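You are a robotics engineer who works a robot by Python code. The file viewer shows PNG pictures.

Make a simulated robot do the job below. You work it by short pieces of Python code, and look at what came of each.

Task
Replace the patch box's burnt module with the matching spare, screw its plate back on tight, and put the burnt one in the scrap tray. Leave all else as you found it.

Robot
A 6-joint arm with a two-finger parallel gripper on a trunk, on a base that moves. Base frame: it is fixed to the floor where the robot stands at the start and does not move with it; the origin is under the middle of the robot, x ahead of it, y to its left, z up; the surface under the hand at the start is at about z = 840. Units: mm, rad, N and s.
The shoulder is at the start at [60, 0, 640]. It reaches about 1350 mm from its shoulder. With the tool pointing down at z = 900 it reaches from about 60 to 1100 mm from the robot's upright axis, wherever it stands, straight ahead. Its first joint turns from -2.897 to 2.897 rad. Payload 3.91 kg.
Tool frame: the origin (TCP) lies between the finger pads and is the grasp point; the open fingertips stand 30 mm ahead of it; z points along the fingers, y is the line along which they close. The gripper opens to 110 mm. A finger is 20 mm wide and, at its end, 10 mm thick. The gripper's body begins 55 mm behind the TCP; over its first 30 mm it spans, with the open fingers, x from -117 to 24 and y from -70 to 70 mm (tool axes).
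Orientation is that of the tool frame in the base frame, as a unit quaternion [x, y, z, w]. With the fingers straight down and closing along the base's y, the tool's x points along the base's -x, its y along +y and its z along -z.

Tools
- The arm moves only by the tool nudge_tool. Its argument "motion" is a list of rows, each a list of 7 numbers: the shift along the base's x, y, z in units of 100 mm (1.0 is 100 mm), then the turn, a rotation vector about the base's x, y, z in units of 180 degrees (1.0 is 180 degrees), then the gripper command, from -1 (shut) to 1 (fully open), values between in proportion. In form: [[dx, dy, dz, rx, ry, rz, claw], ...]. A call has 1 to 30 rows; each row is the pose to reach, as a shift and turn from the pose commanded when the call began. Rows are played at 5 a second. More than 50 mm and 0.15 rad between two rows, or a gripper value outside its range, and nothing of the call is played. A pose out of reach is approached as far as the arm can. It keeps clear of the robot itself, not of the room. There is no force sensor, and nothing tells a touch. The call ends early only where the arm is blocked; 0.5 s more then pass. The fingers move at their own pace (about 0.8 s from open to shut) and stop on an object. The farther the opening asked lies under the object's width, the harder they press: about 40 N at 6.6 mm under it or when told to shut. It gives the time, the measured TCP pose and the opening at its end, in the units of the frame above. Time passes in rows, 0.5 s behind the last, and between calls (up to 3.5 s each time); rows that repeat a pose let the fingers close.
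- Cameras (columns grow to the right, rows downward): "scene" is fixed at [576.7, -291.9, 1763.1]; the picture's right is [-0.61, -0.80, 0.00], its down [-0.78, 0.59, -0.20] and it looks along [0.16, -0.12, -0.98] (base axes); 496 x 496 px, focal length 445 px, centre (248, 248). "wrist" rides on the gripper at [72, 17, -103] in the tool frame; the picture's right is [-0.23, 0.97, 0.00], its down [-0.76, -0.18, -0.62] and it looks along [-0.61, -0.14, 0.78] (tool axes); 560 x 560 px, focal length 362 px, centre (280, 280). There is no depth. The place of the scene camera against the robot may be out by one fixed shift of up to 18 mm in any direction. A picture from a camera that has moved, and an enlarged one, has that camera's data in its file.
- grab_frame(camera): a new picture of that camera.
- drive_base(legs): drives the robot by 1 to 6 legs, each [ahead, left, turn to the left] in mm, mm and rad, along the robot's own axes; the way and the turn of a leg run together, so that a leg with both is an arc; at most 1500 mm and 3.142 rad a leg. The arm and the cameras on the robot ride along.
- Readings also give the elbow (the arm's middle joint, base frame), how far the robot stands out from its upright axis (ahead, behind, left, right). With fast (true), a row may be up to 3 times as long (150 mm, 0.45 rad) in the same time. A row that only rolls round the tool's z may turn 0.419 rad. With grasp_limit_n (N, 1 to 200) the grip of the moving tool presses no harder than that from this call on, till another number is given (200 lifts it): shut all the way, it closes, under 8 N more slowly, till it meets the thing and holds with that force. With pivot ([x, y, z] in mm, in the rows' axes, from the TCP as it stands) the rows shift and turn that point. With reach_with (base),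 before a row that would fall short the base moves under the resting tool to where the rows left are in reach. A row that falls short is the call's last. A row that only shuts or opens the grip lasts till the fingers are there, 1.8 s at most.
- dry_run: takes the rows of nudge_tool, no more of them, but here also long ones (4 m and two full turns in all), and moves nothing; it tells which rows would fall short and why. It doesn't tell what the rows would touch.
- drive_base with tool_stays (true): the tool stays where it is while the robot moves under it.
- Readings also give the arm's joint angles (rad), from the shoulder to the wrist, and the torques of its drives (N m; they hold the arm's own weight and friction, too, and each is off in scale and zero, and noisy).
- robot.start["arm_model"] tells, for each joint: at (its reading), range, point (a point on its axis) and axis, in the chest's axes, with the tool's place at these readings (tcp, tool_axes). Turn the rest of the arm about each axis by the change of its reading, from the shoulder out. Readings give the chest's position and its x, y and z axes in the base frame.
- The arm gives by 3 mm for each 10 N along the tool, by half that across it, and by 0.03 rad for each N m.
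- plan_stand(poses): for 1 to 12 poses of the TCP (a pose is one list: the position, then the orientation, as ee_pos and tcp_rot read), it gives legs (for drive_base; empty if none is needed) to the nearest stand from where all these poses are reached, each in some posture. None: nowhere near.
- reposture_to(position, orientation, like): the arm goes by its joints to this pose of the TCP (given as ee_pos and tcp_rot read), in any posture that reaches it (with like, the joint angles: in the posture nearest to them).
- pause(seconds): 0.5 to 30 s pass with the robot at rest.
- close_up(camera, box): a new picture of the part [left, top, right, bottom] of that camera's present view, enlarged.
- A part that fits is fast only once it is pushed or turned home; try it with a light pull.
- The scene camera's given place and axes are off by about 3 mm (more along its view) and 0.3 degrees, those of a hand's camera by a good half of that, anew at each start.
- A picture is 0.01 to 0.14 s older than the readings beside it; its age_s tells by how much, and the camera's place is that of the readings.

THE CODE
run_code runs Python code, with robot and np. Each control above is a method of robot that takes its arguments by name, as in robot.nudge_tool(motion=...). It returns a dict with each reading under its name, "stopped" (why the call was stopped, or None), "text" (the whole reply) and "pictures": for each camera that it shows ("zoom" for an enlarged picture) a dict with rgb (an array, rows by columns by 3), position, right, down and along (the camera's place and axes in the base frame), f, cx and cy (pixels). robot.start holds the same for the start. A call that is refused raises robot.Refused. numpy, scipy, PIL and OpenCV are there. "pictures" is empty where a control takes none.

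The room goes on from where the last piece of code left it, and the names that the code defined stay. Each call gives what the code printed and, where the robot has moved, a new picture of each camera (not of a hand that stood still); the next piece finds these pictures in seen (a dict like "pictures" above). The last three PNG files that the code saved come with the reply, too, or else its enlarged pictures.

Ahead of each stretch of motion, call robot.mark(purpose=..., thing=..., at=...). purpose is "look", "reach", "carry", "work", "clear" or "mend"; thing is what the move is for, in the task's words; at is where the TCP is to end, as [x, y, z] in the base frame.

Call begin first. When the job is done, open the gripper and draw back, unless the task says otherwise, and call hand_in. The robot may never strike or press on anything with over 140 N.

Request:
begin()

```text
The code runs in /workdir/runs/start0.
time_s: 0.0
ee_pos: [570.4, -166.4, 1101.5]
tcp_rot: [0.0, 1.0, 0.0, 0.0]
gripper_width: 109.8
joint angles: [0.318, -0.096, 0.0, 1.616, 0.0, 1.62, -0.318]
joint torques: [1.15, -19.05, -0.09, -22.1, 0.2, -0.08, -0.06]
elbow: [50.9, 3.5, 1237.3]
robot x, y, heading: [0.8, 2.2, -0.001]
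stands out: [690.0, 305.0, 305.0, 305.0]
chest position: [61.8, -0.3, 639.3]
chest axes: [[1.0, 0.0, -0.0025], [0.0, 1.0, 0.0005], [0.0025, -0.0005, 1.0]]
at 0 s; pictures: scene, wrist
```

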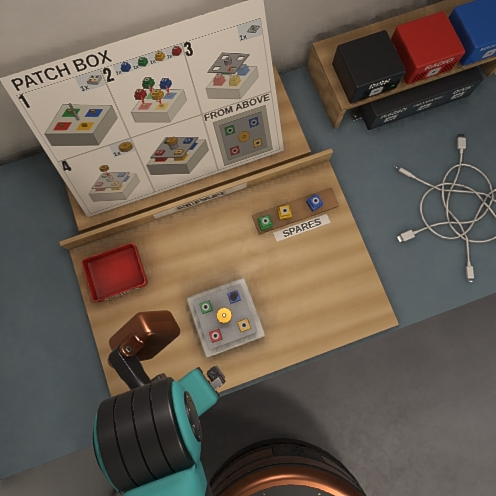

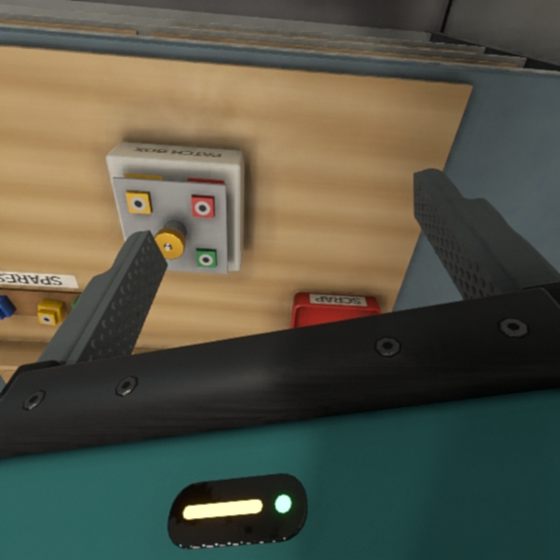

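```python
from PIL import Image
import cv2
print(robot.start.keys())
print({k:v for k,v in robot.start.items() if k not in('pictures',)})
def save(p,name):
    Image.fromarray(p['rgb']).save(name)
z=robot.close_up(camera='scene',box=[0,0,290,230]); save(z['pictures']['zoom'],'a.png')
z=robot.close_up(camera='scene',box=[175,268,275,368]); save(z['pictures']['zoom'],'b.png'); zb=z['pictures']['zoom']
z=robot.close_up(camera='scene',box=[245,165,345,265]); save(z['pictures']['zoom'],'c.png'); zc=z['pictures']['zoom']
print({k:v for k,v in zc.items() if k!='rgb'}, zc['rgb'].shape)
```

```text
dict_keys(['stopped', 'text', 'time_s', 'ee_pos', 'tcp_rot', 'gripper_width', 'joint angles', 'joint torques', 'elbow', 'robot x, y, heading', 'stands out', 'chest position', 'chest axes', 'pictures', 'arm_model'])
{'stopped': None, 'text': 'time_s: 0.0\nee_pos: [570.4, -166.4, 1101.5]\ntcp_rot: [0.0, 1.0, 0.0, 0.0]\ngripper_width: 109.8\njoint angles: [0.318, -0.096, 0.0, 1.616, 0.0, 1.62, -0.318]\njoint torques: [1.15, -19.05, -0.09, -22.1, 0.2, -0.08, -0.06]\nelbow: [50.9, 3.5, 1237.3]\nrobot x, y, heading: [0.8, 2.2, -0.001]\nstands out: [690.0, 305.0, 305.0, 305.0]\nchest position: [61.8, -0.3, 639.3]\nchest axes: [[1.0, 0.0, -0.0025], [0.0, 1.0, 0.0005], [0.0025, -0.0005, 1.0]]', 'time_s': 0.0, 'ee_pos': [570.4, -166.4, 1101.5], 'tcp_rot': [0.0, 1.0, 0.0, 0.0], 'gripper_width': 109.8, 'joint angles': [0.318, -0.096, 0.0, 1.616, 0.0, 1.62, -0.318], 'joint torques': [1.15, -19.05, -0.09, -22.1, 0.2, -0.08, -0.06], 'elbow': [50.9, 3.5, 1237.3], 'robot x, y, heading': [0.8, 2.2, -0.001], 'stands out': [690.0, 305.0, 305.0, 305.0], 'chest position': [61.8, -0.3, 639.3], 'chest axes': [[1.0, 0.0, -0.0025], [0.0, 1.0, 0.0005], [0.0025, -0.0005, 1.0]], 'arm_model': {'at': [0.3173, -0.09599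, 0.0, 1.61652, -0.00017, 1.61914, -0.3173], 'range': [[-2.86234, 2.86234], [-1.46608, 2.05949], [0.0, 0.0], [0.03491, 2.56563], [-2.86234, 2.86234], [-2.00713, 2.00713], [-3.00197, 3.00197]], 'point': [[-1.2, 0.2, -149.3], [-1.6, 0.3, 0.7], [-18.2, 5.7, 177.6], [-13.3, 4.0, 595.1], [150.5, -49.8, 650.6], [503.6, -165.8, 670.2], [503.9, -165.9, 600.2]], 'axis': [[0.0025, -0.0005, -1.0], [0.312, 0.9501, 0.0003], [0.0, 0.0, 0.0], [0.312, 0.9501, 0.0003], [0.9488, -0.3116, 0.0527], [0.312, 0.9501, 0.0001], [0.0043, -0.0013, -1.0]], 'slides': [False, False, False, False, False, False, False], 'tcp': [504.4, -166.0, 465.2], 'tool_axes': [[-1.0, 0.0, -0.0043], [0.0, 1.0, -0.0013], [0.0043, -0.0013, -1.0]]}}
{'position': array([ 576.7, -291.9, 1763.1]), 'right': array([-0.6063, -0.7952,  0.    ]), 'down': array([-0.7786,  0.5936, -0.2035]), 'along': array([ 0.1619, -0.1234, -0.9791]), 'f': 2205.7, 'cx': 14.9, 'cy': 411.7, 'age_s': 0.094} (496, 496, 3)
at 0 s; pictures: a.png, b.png, c.png
```

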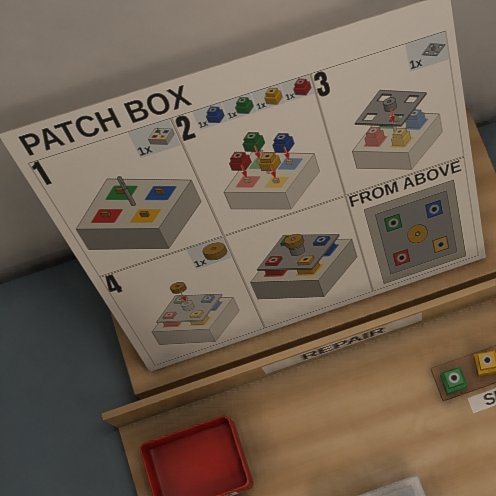

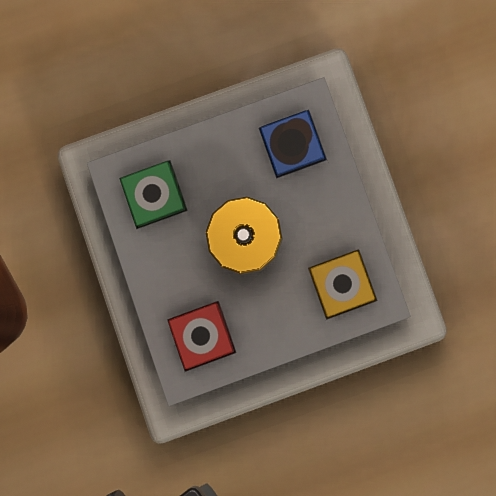

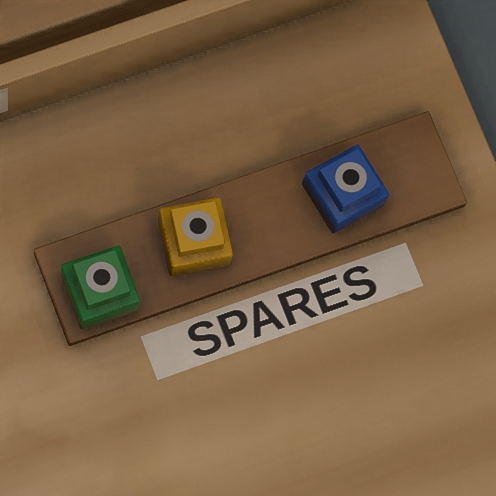

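```python
z=robot.close_up(camera='scene',box=[30,65,120,155]); save(z['pictures']['zoom'],'a.png')
z=robot.close_up(camera='scene',box=[110,40,200,130]); save(z['pictures']['zoom'],'b.png')
z=robot.close_up(camera='scene',box=[190,15,280,105]); save(z['pictures']['zoom'],'c.png')
```

```text
at 0 s; pictures: a.png, b.png, c.png
```

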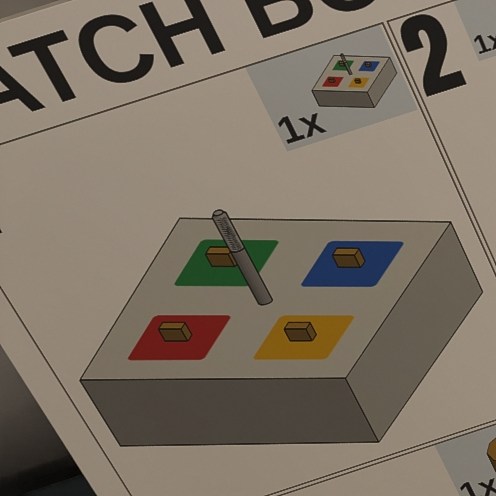

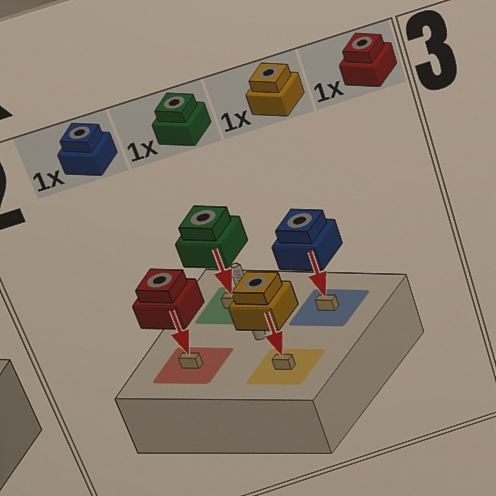

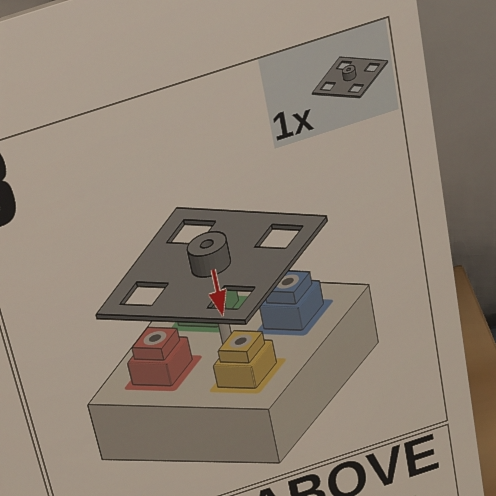

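```python
z=robot.close_up(camera='scene',box=[70,125,160,215]); save(z['pictures']['zoom'],'a.png')
z=robot.close_up(camera='scene',box=[135,110,220,195]); save(z['pictures']['zoom'],'b.png')
z=robot.close_up(camera='wrist',box=[95,130,255,290]); save(z['pictures']['zoom'],'c.png'); w0z=z['pictures']['zoom']
print({k:v for k,v in w0z.items() if k!='rgb'})
```

```text
{'position': array([ 497.1, -149.6, 1206.1]), 'right': array([ 2.274e-01,  9.738e-01, -1.000e-04]), 'down': array([ 0.7619, -0.1779,  0.6227]), 'along': array([ 0.6064, -0.1417, -0.7824]), 'f': 1268.1, 'cx': 647.5, 'cy': 525.0, 'age_s': 0.095}
at 0 s; pictures: a.png, b.png, c.png
```

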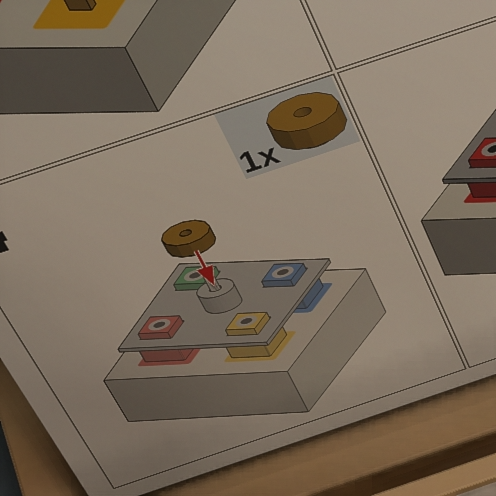

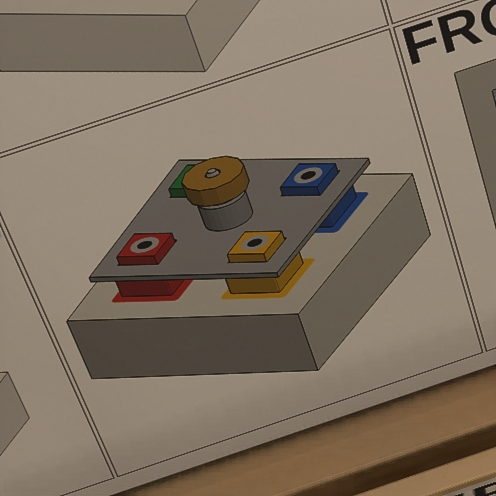

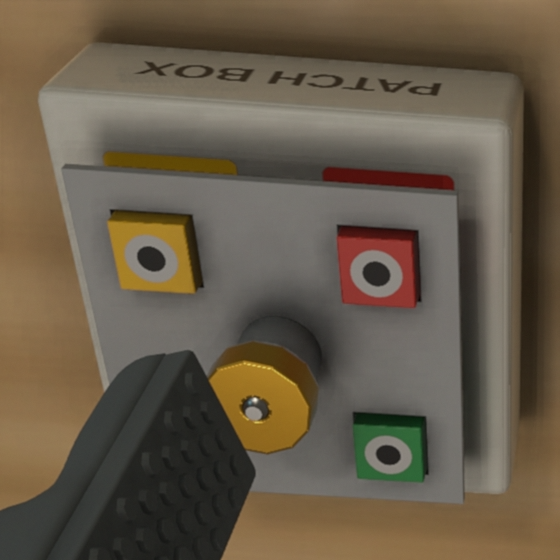

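```python
from scipy.spatial.transform import Rotation as Rot
np.set_printoptions(precision=2,suppress=True,linewidth=150)
def ray(p,u,v):
    d=np.array(p['along'])+np.array(p['right'])*(u-p['cx'])/p['f']+np.array(p['down'])*(v-p['cy'])/p['f']
    return np.array(p['position'],float),d/np.linalg.norm(d)
def onz(p,u,v,z):
    o,d=ray(p,u,v); return o+d*(z-o[2])/d[2]
def proj(p,X):
    X=np.array(X,float)-np.array(p['position']); z=X@np.array(p['along'])
    return np.stack([p['cx']+p['f']*(X@np.array(p['right']))/z,p['cy']+p['f']*(X@np.array(p['down']))/z],-1)
def tri(obs):
    A=np.zeros((3,3));b=np.zeros(3);rs=[]
    for p,u,v in obs:
        o,d=ray(p,u,v);M=np.eye(3)-np.outer(d,d);A+=M;b+=M@o;rs.append((o,M))
    X=np.linalg.solve(A,b);return X,[round(float(np.linalg.norm(M@(X-o))),2) for o,M in rs]
for n,a,b in [('stud',(244,235),(254,412)),('g',(152,193),(388,455)),('r',(200,336),(376,274)),('y',(342,284),(151,259)),
  ('plate_r',(168,404),(457,194)),('plate_y',(408,319),(63,168)),('plate_g',(89,160),(464,502))]:
    print(n,tri([(zb,*a),(w0z,*b)]))
z=robot.close_up(camera='wrist',box=[0,255,110,365]); save(z['pictures']['zoom'],'a.png'); w0s=z['pictures']['zoom']
z=robot.close_up(camera='scene',box=[65,225,165,325]); save(z['pictures']['zoom'],'b.png'); zt=z['pictures']['zoom']
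z=robot.close_up(camera='scene',box=[295,182,335,222]); save(z['pictures']['zoom'],'c.png'); zs=z['pictures']['zoom']
w0=robot.start['pictures']['wrist']; s0=robot.start['pictures']['scene']
```

```text
stud (array([ 639.95, -283.1 ,  947.44]), [2.11, 2.11])
g (array([ 674.8 , -264.95,  924.19]), [1.46, 1.46])
r (array([ 621.27, -247.88,  926.89]), [1.73, 1.73])
y (array([ 605.45, -301.19,  923.89]), [2.62, 2.62])
plate_r (array([ 608.61, -223.49,  921.19]), [1.49, 1.49])
plate_y (array([ 580.66, -313.2 ,  918.79]), [2.95, 2.95])
plate_g (array([ 700.43, -252.8 ,  916.31]), [1.55, 1.55])
at 0 s; pictures: a.png, b.png, c.png
```

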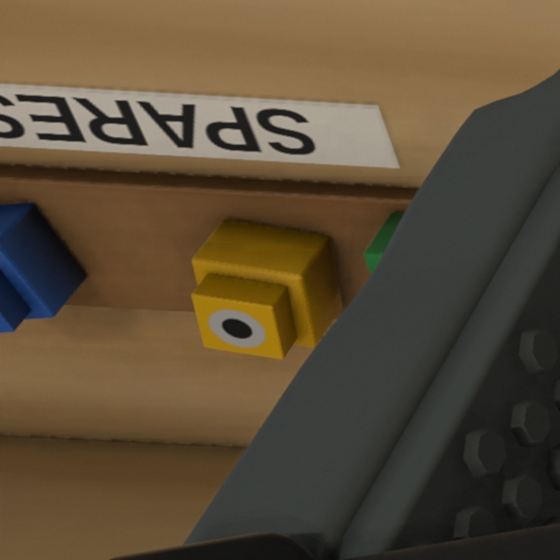

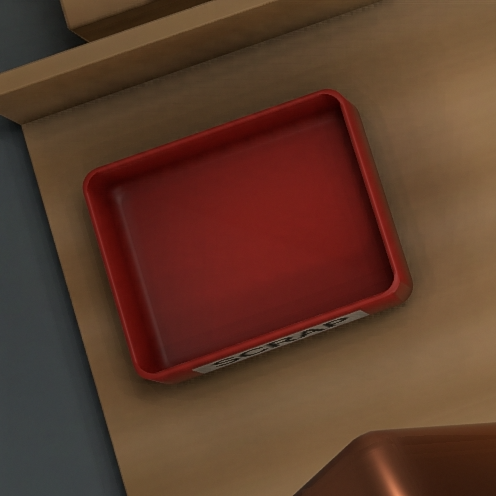

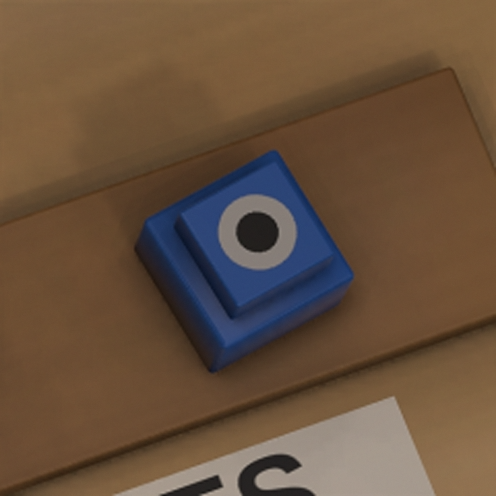

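```python
z=robot.close_up(camera='scene',box=[185,350,245,410]); save(z['pictures']['zoom'],'a.png'); zf=z['pictures']['zoom']
for y in (-55,-65):
  for x in (-10,10):
    print(x,y,proj(zf,[570.4+x,-166.4+y,1071.5]))
for n,a,b in [('lab1',(zc,158,379),(w0s,378,105)),('lab2',(zc,141,337),(w0s,400,167)),('ysp',(zc,198,226),(w0s,237,328))]:
    print(n,tri([a,b]))
print(onz(w0s,378,105,840),onz(w0s,400,167,840), onz(zc,158,379,840),onz(zc,141,337,840))
z=robot.close_up(camera='wrist',box=[280,270,400,390]); save(z['pictures']['zoom'],'b.png'); w0t=z['pictures']['zoom']
z=robot.close_up(camera='wrist',box=[400,150,560,310]); save(z['pictures']['zoom'],'c.png'); w0f=z['pictures']['zoom']
for y in (55,65):
  for x in (-10,10):
    print(x,y,proj(w0f,[570.4+x,-166.4+y,1071.5]))
```

```text
-10 -55 [265.83 235.  ]
10 -55 [200.44 144.22]
-10 -65 [310.13 200.29]
10 -65 [244.64 109.84]
lab1 (array([ 704.43, -461.8 ,  851.91]), [3.03, 3.03])
lab2 (array([ 723.01, -467.25,  852.35]), [2.93, 2.93])
ysp (array([ 741.5 , -509.77,  881.13]), [2.9, 2.9])
[ 714.04 -470.6   840.  ] [ 733.43 -476.66  840.  ] [ 703.53 -465.71  840.  ] [ 722.55 -471.32  840.  ]
-10 55 [53.25 66.34]
10 55 [ 53.44 226.14]
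-10 65 [148.38  45.83]
10 65 [140.82 208.83]
at 0 s; pictures: a.png, b.png, c.png
```

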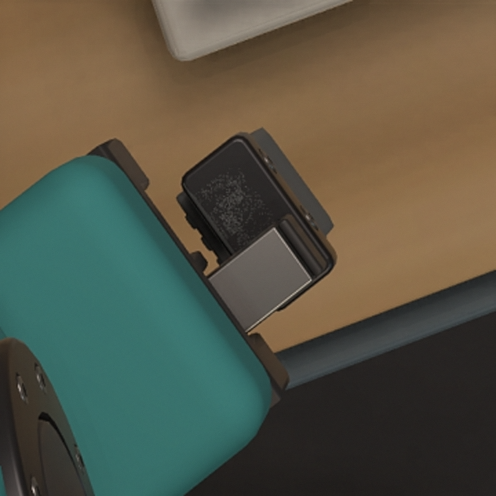

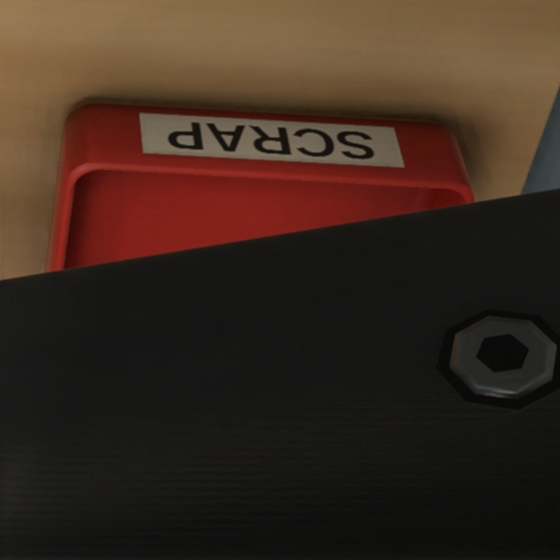

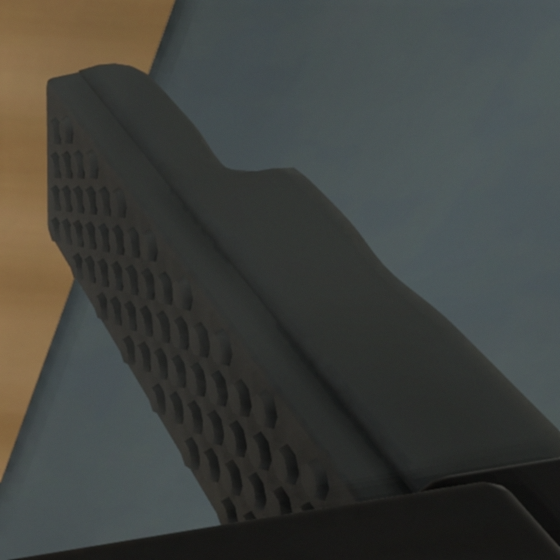

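```python
import time
cmd={'p':np.array([570.4,-166.4,1101.5]),'yaw':0.0,'w':110.0}
LOG=[]
R0=Rot.from_quat([0,1,0,0])
def yaw_of(q):
    R=(Rot.from_quat(q)*R0.inv()).as_matrix(); return np.arctan2(R[1,0],R[0,0]), R[:2,2]
def claw(w): return float(np.clip(w/55.-1,-1,1))
def report(r):
    y,t=yaw_of(r['tcp_rot']); dy=(y-cmd['yaw']+np.pi)%(2*np.pi)-np.pi
    print('t',r['time_s'],'stopped',r['stopped'],'pos',r['ee_pos'],'err',np.array(r['ee_pos'])-cmd['p'],'yaw %.3f err %.4f'%(cmd['yaw'],dy),'tilt mrad',t*1000,'w',r['gripper_width'])
    print('   j',r['joint angles'],'tq',r['joint torques'])
def play(poses,**kw):
    rows=[[*((np.array(p)-cmd['p'])/100),0,0,(y-cmd['yaw'])/np.pi,claw(w)] for p,y,w in poses]
    rows=[[float(v) for v in r] for r in rows]
    r=robot.nudge_tool(motion=rows,**kw)
    p,y,w=poses[-1]; cmd.update(p=np.array(p,float),yaw=float(y),w=float(w))
    LOG.append((dict(cmd),r)); report(r); return r
def seg(a,b,step=40,astep=0.14,n=None,ease=True):
    (p0,y0,w0_),(p1,y1,w1)=a,b; p0=np.array(p0,float);p1=np.array(p1,float)
    D=np.linalg.norm(p1-p0);A=abs(y1-y0)
    def prof(n):
        if not ease or n<4: return np.arange(1,n+1)/n
        v=np.ones(n); v[0]=v[-1]=0.5
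        return np.cumsum(v)/v.sum()
    if n is None:
        n=1
        while True:
            s=prof(n); m=np.max(np.diff(np.r_[0,s]))
            if m*D<=step and m*A<=astep: break
            n+=1
    return [(p0+(p1-p0)*s,y0+(y1-y0)*s,w0_+(w1-w0_)*s) for s in prof(n)]
def here(): return (cmd['p'].copy(),cmd['yaw'],cmd['w'])
def go(p=None,yaw=None,w=None,step=40,astep=0.145,n=None,**kw):
    b=(cmd['p'] if p is None else p,cmd['yaw'] if yaw is None else yaw,cmd['w'] if w is None else w)
    return play(seg(here(),b,step,astep,n),**kw)
def zoom(cam,box,name=None):
    z=robot.close_up(camera=cam,box=[int(round(b)) for b in box])['pictures']['zoom']
    if name: save(z,name)
    return z
def zat(cam,X,half,name=None,pic=None):
    pic=pic or robot.grab_frame(camera=cam)['pictures'][cam]
    u,v=proj(pic,X); N=pic['rgb'].shape[0]
    u=np.clip(u,half,N-half); v=np.clip(v,half,N-half)
    return zoom(cam,[u-half,v-half,u+half,v+half],name)
robot.mark(purpose='reach',thing="patch box's thumb nut",at=[645,-286,957])
r=go([622,-250,1050],-1.2,80)
w1=r['pictures']['wrist']
w1z=zat('wrist',[645,-286,915],120,'a.png',w1)
```

```text
t 3.6 stopped None pos [618.9, -250.7, 1050.6] err [-3.1 -0.7  0.6] yaw -1.200 err -0.0038 tilt mrad [ 4.95 -3.4 ] w 80.7
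   j [0.421, 0.026, 0.0, 1.58, 0.003, 1.536, 0.782] tq [0.59, -26.86, -0.2, -21.86, -0.01, -0.09, -0.05]
Traceback (most recent call last):
  File "code6", line 48, in <module>
    w1=r['pictures']['wrist']
       ~~~~~~~~~~~~~^^^^^^^^^
KeyError: 'wrist'
at 4 s; pictures: scene, wrist
```

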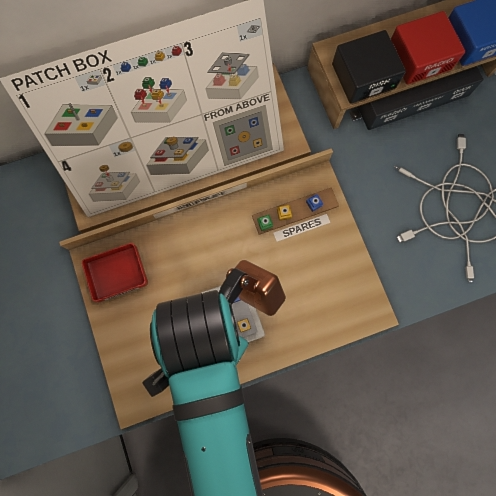

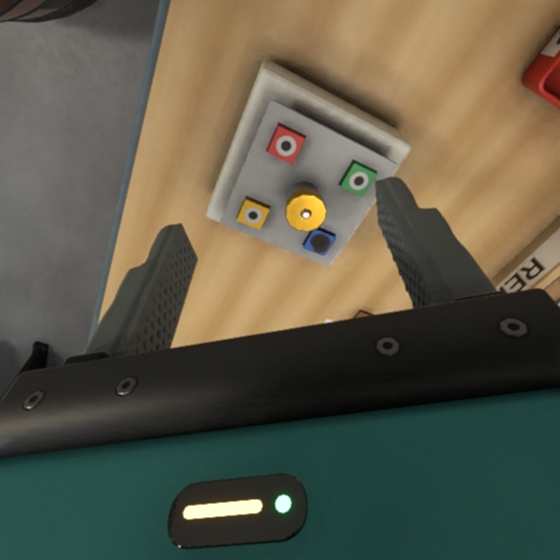

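```python
g=robot.grab_frame(camera='wrist'); print(g.keys()); w1=g['pictures']['wrist']
print(g['text'])
w1z=zoom('wrist',[200,55,420,275],'a.png')
print({k:v for k,v in w1z.items() if k!='rgb'})
print(r['text'])
```

```text
dict_keys(['stopped', 'text', 'taken', 'pictures'])
taken
{'position': array([ 610.2, -176.5, 1154.5]), 'right': array([ 0.99,  0.14, -0.  ]), 'down': array([ 0.11, -0.78,  0.62]), 'along': array([ 0.08, -0.61, -0.79]), 'f': 922.3, 'cx': 203.6, 'cy': 572.7, 'age_s': 0.08}
time_s: 3.6
ee_pos: [618.9, -250.7, 1050.6]
tcp_rot: [0.566, 0.824, 0.0, -0.003]
gripper_width: 80.7
joint angles: [0.421, 0.026, 0.0, 1.58, 0.003, 1.536, 0.782]
joint torques: [0.59, -26.86, -0.2, -21.86, -0.01, -0.09, -0.05]
elbow: [114.8, -27.3, 1232.3]
joints allow a turn about the tool's z of: [2.094, -3.665]
robot x, y, heading: [0.8, 2.2, -0.001]
stands out: [682.0, 305.0, 305.0, 377.0]
chest position: [62.1, -0.6, 639.3]
chest axes: [[1.0, 0.0, -0.003], [0.0, 1.0, 0.0009], [0.003, -0.0009, 1.0]]
at 4 s; pictures: a.png
```

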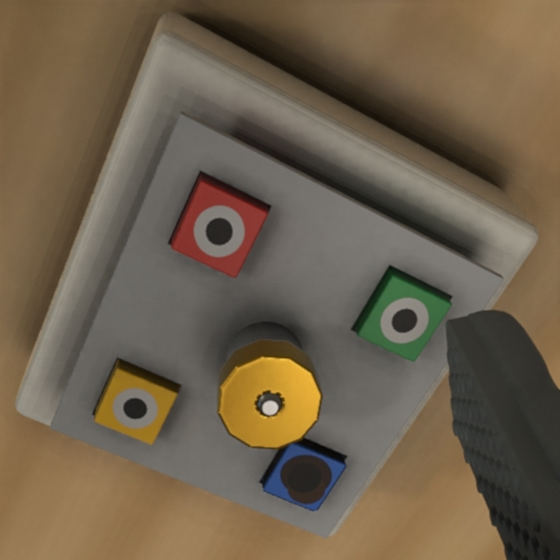

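```python
np.set_printoptions(precision=3,suppress=True,linewidth=150)
def blob(p,u,v,rad,dark=True,thr=None):
    im=p['rgb'].astype(float).mean(2) if dark else p['rgb'].astype(float).min(2)
    u0,v0=int(round(u)),int(round(v)); c=np.median(im[v0-2:v0+3,u0-2:u0+3])
    sub=im[max(v0-rad,0):v0+rad+1,max(u0-rad,0):u0+rad+1]
    if thr is None: thr=(c+np.percentile(sub,85 if dark else 15))/2
    m=(sub<thr) if dark else (sub>thr)
    n,lab=cv2.connectedComponents(m.astype(np.uint8)); k=lab[v0-max(v0-rad,0),u0-max(u0-rad,0)]
    yy,xx=np.nonzero(lab==k); return xx.mean()+max(u0-rad,0)+0.5,yy.mean()+max(v0-rad,0)+0.5
OB={}
def add(n,p,u,v,rad=None,dark=True):
    if rad: u,v=blob(p,u,v,rad,dark)
    OB.setdefault(n,[]).append((p,u,v)); return u,v
for n,a,b in [('g',(388,455),(405,320)),('r',(376,274),(219,231)),('y',(151,259),(135,408))]:
    print(add(n,w0z,*a,20),add(n,w1z,*b,20))
add('stud',w0z,254,412.5);add('stud',w1z,270,407.5)
add('pr',w0z,457,194);add('pr',w1z,181,115)
add('py',w0z,63,168);add('py',w1z,51,425)
add('pg',w0z,464,502);add('pg',w1z,503,277)
for n in OB: print(n,*tri(OB[n]))
```

```text
(np.float64(388.2810026385224), np.float64(455.05672823219)) (np.float64(404.5508474576271), np.float64(320.8707627118644))
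(np.float64(376.5), np.float64(274.0)) (np.float64(219.20402802101577), np.float64(231.53502626970229))
(np.float64(151.26735459662288), np.float64(258.89587242026266)) (np.float64(135.22538860103626), np.float64(408.559585492228))
g [ 675.002 -264.304  925.845] [1.06, 1.06]
r [ 624.179 -249.017  923.503] [1.18, 1.18]
y [ 608.109 -301.059  923.084] [0.87, 0.87]
stud [ 641.58  -282.479  948.092] [0.9, 0.9]
pr [ 611.736 -225.424  915.863] [1.59, 1.59]
py [ 584.177 -314.003  915.995] [0.59, 0.59]
pg [ 698.244 -251.122  921.042] [1.12, 1.12]
at 4 s; pictures: none, as the robot has not moved
```

```python
r=go([641,-280,1012],-2.4,62)
w2=robot.grab_frame(camera='wrist')['pictures']['wrist']
w2z=zat('wrist',[641,-283,920],130,'a.png',w2)
print(r['text'])
```

```text
t 6.2 stopped None pos [638.4, -280.1, 1012.5] err [-2.6 -0.1  0.5] yaw -2.400 err -0.0032 tilt mrad [ 0. -0.] w 62.5
   j [0.452, 0.075, 0.0, 1.592, 0.002, 1.471, 1.951] tq [0.98, -28.64, -0.2, -22.45, 0.03, 0.17, -0.11]
time_s: 6.2
ee_pos: [638.4, -280.1, 1012.5]
tcp_rot: [0.933, 0.361, 0.0, 0.0]
gripper_width: 62.5
joint angles: [0.452, 0.075, 0.0, 1.592, 0.002, 1.471, 1.951]
joint torques: [0.98, -28.64, -0.2, -22.45, 0.03, 0.17, -0.11]
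elbow: [139.6, -40.6, 1228.7]
joints allow a turn about the tool's z of: [1.047, -4.887]
robot x, y, heading: [0.8, 2.2, -0.001]
stands out: [731.0, 305.0, 305.0, 374.0]
chest position: [62.2, -0.7, 639.3]
chest axes: [[1.0, 0.0, -0.0031], [0.0, 1.0, 0.0011], [0.0031, -0.0011, 1.0]]
at 6 s; pictures: scene, wrist, a.png
```

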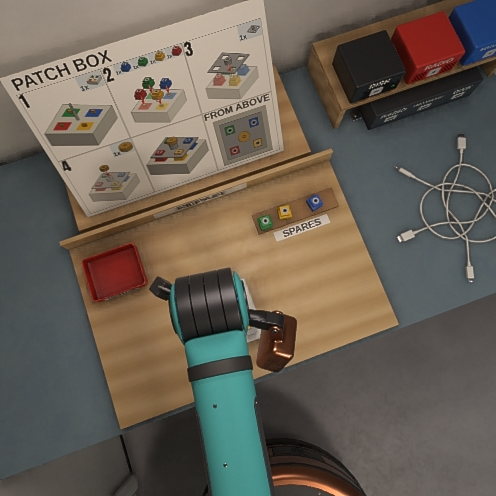

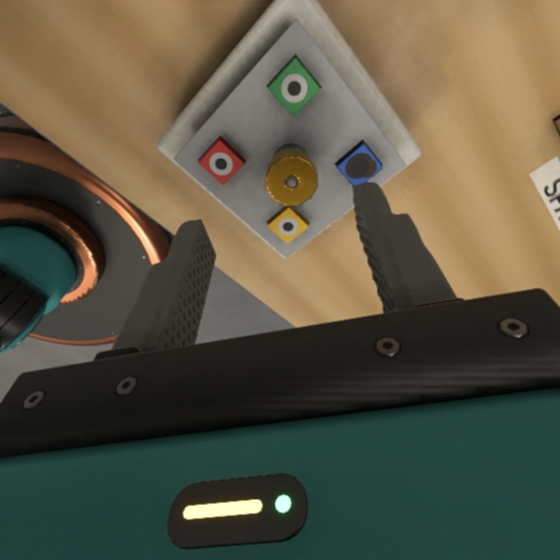

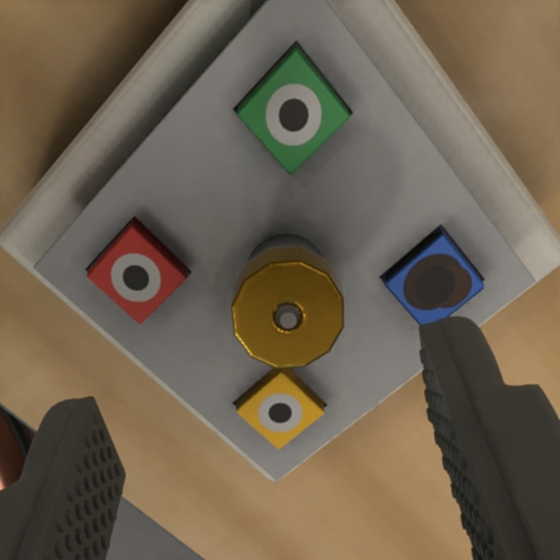

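```python
from scipy.optimize import least_squares
cmd['p']+=np.array([-2.7,-0.3,0.5])
for n,a in [('g',(293,115)),('r',(135,278)),('y',(280,412))]:
    print(add(n,w2z,*a,24))
add('stud',w2z,288,319); add('pr',w2z,34,268); add('py',w2z,276,482); add('pb',w2z,535,283); add('pb',w1z,328,537)
DEL=np.zeros(6)
def fix(p,d=None):
    d=DEL if d is None else d
    Rc=np.stack([p['right'],p['down'],p['along']],1).astype(float)
    q=dict(p); q['position']=np.array(p['position'])+Rc@d[:3]; R2=Rc@Rot.from_rotvec(d[3:]).as_matrix()
    q['right'],q['down'],q['along']=R2.T; return q
def bundle(names=None,show=True,extra=None):
    global DEL
    names=[n for n in (names or OB) if len(OB[n])>1]
    X0=np.concatenate([tri(OB[n])[0] for n in names])
    def res(x):
        d=x[:6];out=[d[:3]/1.8,d[3:]/0.003]
        for i,n in enumerate(names):
            X=x[6+3*i:9+3*i]
            for p,u,v in OB[n]:
                q=fix(p,d); dist=np.linalg.norm(X-q['position'])
                out.append((proj(q,X)-[u,v])*dist/p['f']/0.35)
        if extra: out.append(extra(d))
        return np.concatenate(out)
    s=least_squares(res,np.r_[DEL,X0],x_scale=np.r_[1,1,1,.003,.003,.003,np.ones(len(X0))])
    DEL=s.x[:6]; P={n:s.x[6+3*i:9+3*i] for i,n in enumerate(names)}
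    if show:
        print('DEL',DEL[:3],DEL[3:]*1000,'rms',np.sqrt(np.mean(s.fun**2)))
        for n in names: print(n,P[n],tri([(fix(p),u,v) for p,u,v in OB[n]])[1])
    return P
P=bundle()
```

```text
(np.float64(293.4961038961039), np.float64(115.1896103896104))
(np.float64(135.97619047619048), np.float64(278.0047619047619))
(np.float64(280.127397260274), np.float64(413.0123287671233))
DEL [ 0.279 -1.998 -1.569] [ 1.528 -0.546 -0.493] rms 0.5644641430022169
g [ 677.429 -265.978  916.735] [0.08, 0.14, 0.06]
r [ 624.41  -249.645  915.977] [0.14, 0.17, 0.07]
y [ 607.794 -302.877  915.872] [0.18, 0.09, 0.27]
stud [ 642.725 -284.437  940.189] [0.17, 0.24, 0.37]
pr [ 611.24  -225.066  909.821] [0.46, 0.37, 0.12]
py [ 582.894 -315.532  910.294] [0.21, 0.56, 0.35]
pg [ 701.263 -252.208  912.135] [0.0, 0.0]
pb [ 673.787 -342.61   912.64 ] [0.3, 0.3]
at 6 s; pictures: none, as the robot has not moved
```

```python
C=np.array([642.7,-284.4]); TH=np.radians(-17.2)
def ring(c,R,z,n=48,ph=0): 
    a=np.arange(n)*2*np.pi/n+ph; return np.stack([c[0]+R*np.cos(a),c[1]+R*np.sin(a),np.full(n,z)],1)
def sq(c,s,z,th): return ring(c,s/np.sqrt(2),z,4,th+np.pi/4)
def overlay(p,polys,name,scale=2,f=True,gain=1.0):
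    im=cv2.resize(np.clip(p['rgb']*gain,0,255).astype(np.uint8),None,fx=scale,fy=scale,interpolation=cv2.INTER_CUBIC); q=fix(p) if f else p
    cols=[(255,0,255),(0,255,255),(0,255,0),(255,255,255),(255,60,60),(255,255,0)]
    for i,L in enumerate(polys):
        uv=(proj(q,L)*scale-0.5)*16
        cv2.polylines(im,[uv.round().astype(np.int32)],True,cols[i%6],1,cv2.LINE_AA,4)
    Image.fromarray(im).save(name); return im
w2n=zat('wrist',[642.7,-284.4,930],45,None,w2)
im=cv2.resize(np.clip(w2n['rgb']*1.5,0,255).astype(np.uint8),None,fx=2,fy=2,interpolation=cv2.INTER_CUBIC); Image.fromarray(im).save('a.png')
im=cv2.resize(w0z['rgb'][290:480,170:360],None,fx=5,fy=5,interpolation=cv2.INTER_CUBIC); Image.fromarray(im).save('b.png')
im=cv2.resize(w1z['rgb'][300:490,175:365],None,fx=5,fy=5,interpolation=cv2.INTER_CUBIC); Image.fromarray(im).save('c.png')
```

```text
at 6 s; pictures: a.png, b.png, c.png
```

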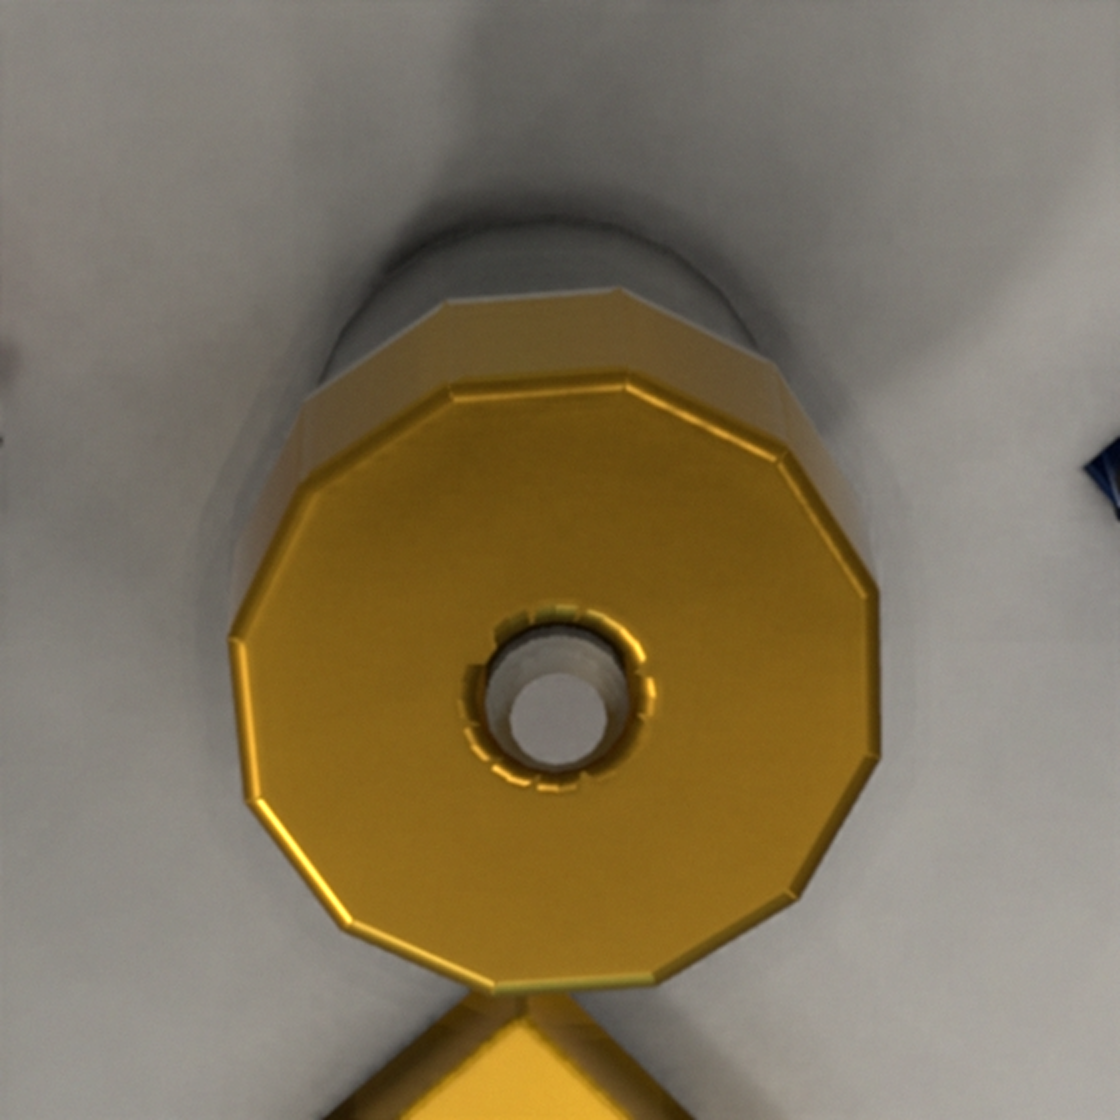

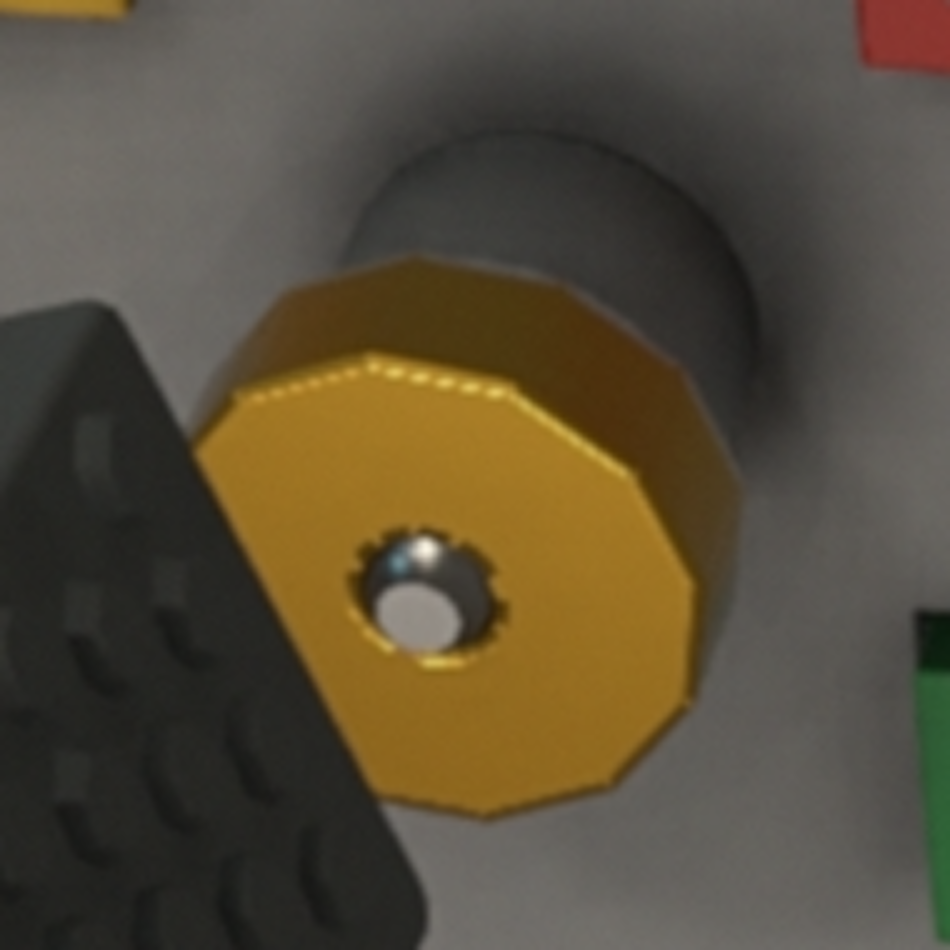

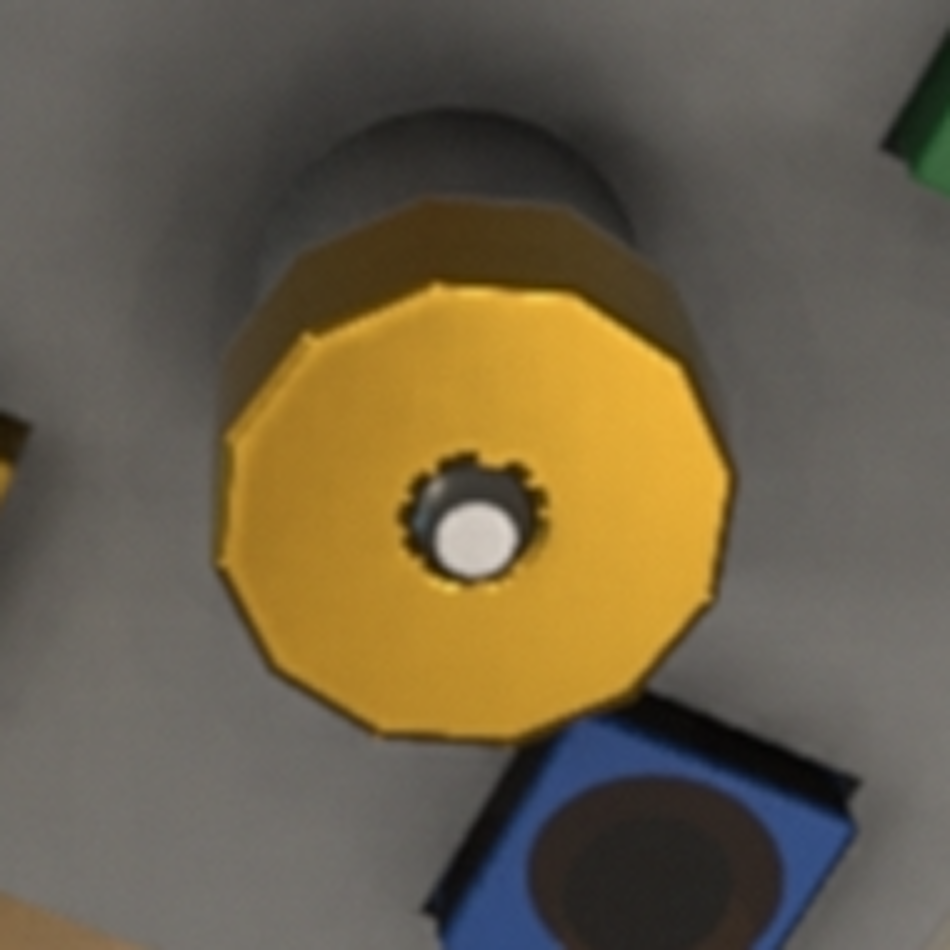

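```python
top=np.array([(230,640),(247,802),(347,928),(494,995),(657,984),(797,899),(881,758),(878,592),(786,450),(630,370),(450,383),(300,487)])/2
bot=np.array([(445,301),(620,288),(772,360),(301,403)])/2
q=fix(w2n)
print('stud tip',onz(q,558/2,719/2,940.2))
for z in (935,936,937,938,939):
    X=np.array([onz(q,u,v,z) for u,v in top]); c=X.mean(0); d=X[:,:2]-c[:2]
    print(z,c,np.linalg.norm(d,axis=1).mean(),np.degrees(np.arctan2(d[:,1],d[:,0]))%30)
for z in (924,925,926,927,928):
    X=np.array([onz(q,u,v,z) for u,v in bot]); print(z,np.linalg.norm(X[:,:2]-C,axis=1))
for z in (909.5,910.5,911.5):
    X=np.array([onz(q,u/2,v/2,z) for u,v in [(545,218),(400,260),(700,272),(330,360),(755,345)]]); print(z,np.linalg.norm(X[:,:2]-C,axis=1))
polys=[ring(C,14,937,12,0),ring(C,14,927,12,0),ring(C,11,910.5),sq(C,95,910.5,TH),sq(C,118,888,TH),sq(C,118,852,TH)]
overlay(w0z,polys,'a.png');overlay(w1z,polys,'b.png');overlay(w2z,polys,'c.png');
```

```text
stud tip [ 642.672 -284.357  940.2  ]
935 [ 641.578 -285.14   935.   ] 13.998999865248223 [18.754 18.756 18.806 18.765 18.486 18.248 18.229 18.563 18.716 18.528 18.309 19.022]
936 [ 641.938 -284.901  936.   ] 13.921477699322274 [18.754 18.756 18.806 18.765 18.486 18.248 18.229 18.563 18.716 18.528 18.309 19.022]
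937 [ 642.299 -284.662  937.   ] 13.843955533396304 [18.754 18.756 18.806 18.765 18.486 18.248 18.229 18.563 18.716 18.528 18.309 19.022]
938 [ 642.66  -284.422  938.   ] 13.766433367470357 [18.754 18.756 18.806 18.765 18.486 18.248 18.229 18.563 18.716 18.528 18.309 19.022]
939 [ 643.021 -284.183  939.   ] 13.688911201544412 [18.754 18.756 18.806 18.765 18.486 18.248 18.229 18.563 18.716 18.528 18.309 19.022]
924 [12.448 12.387 12.952 12.99 ]
925 [12.765 12.707 13.146 13.173]
926 [13.084 13.027 13.346 13.363]
927 [13.404 13.349 13.553 13.56 ]
928 [13.725 13.671 13.767 13.764]
909.5 [10.321 10.738 10.541 10.589 10.653]
910.5 [10.644 10.998 10.754 10.707 10.742]
911.5 [10.966 11.262 10.973 10.835 10.843]
at 6 s; pictures: a.png, b.png, c.png
```

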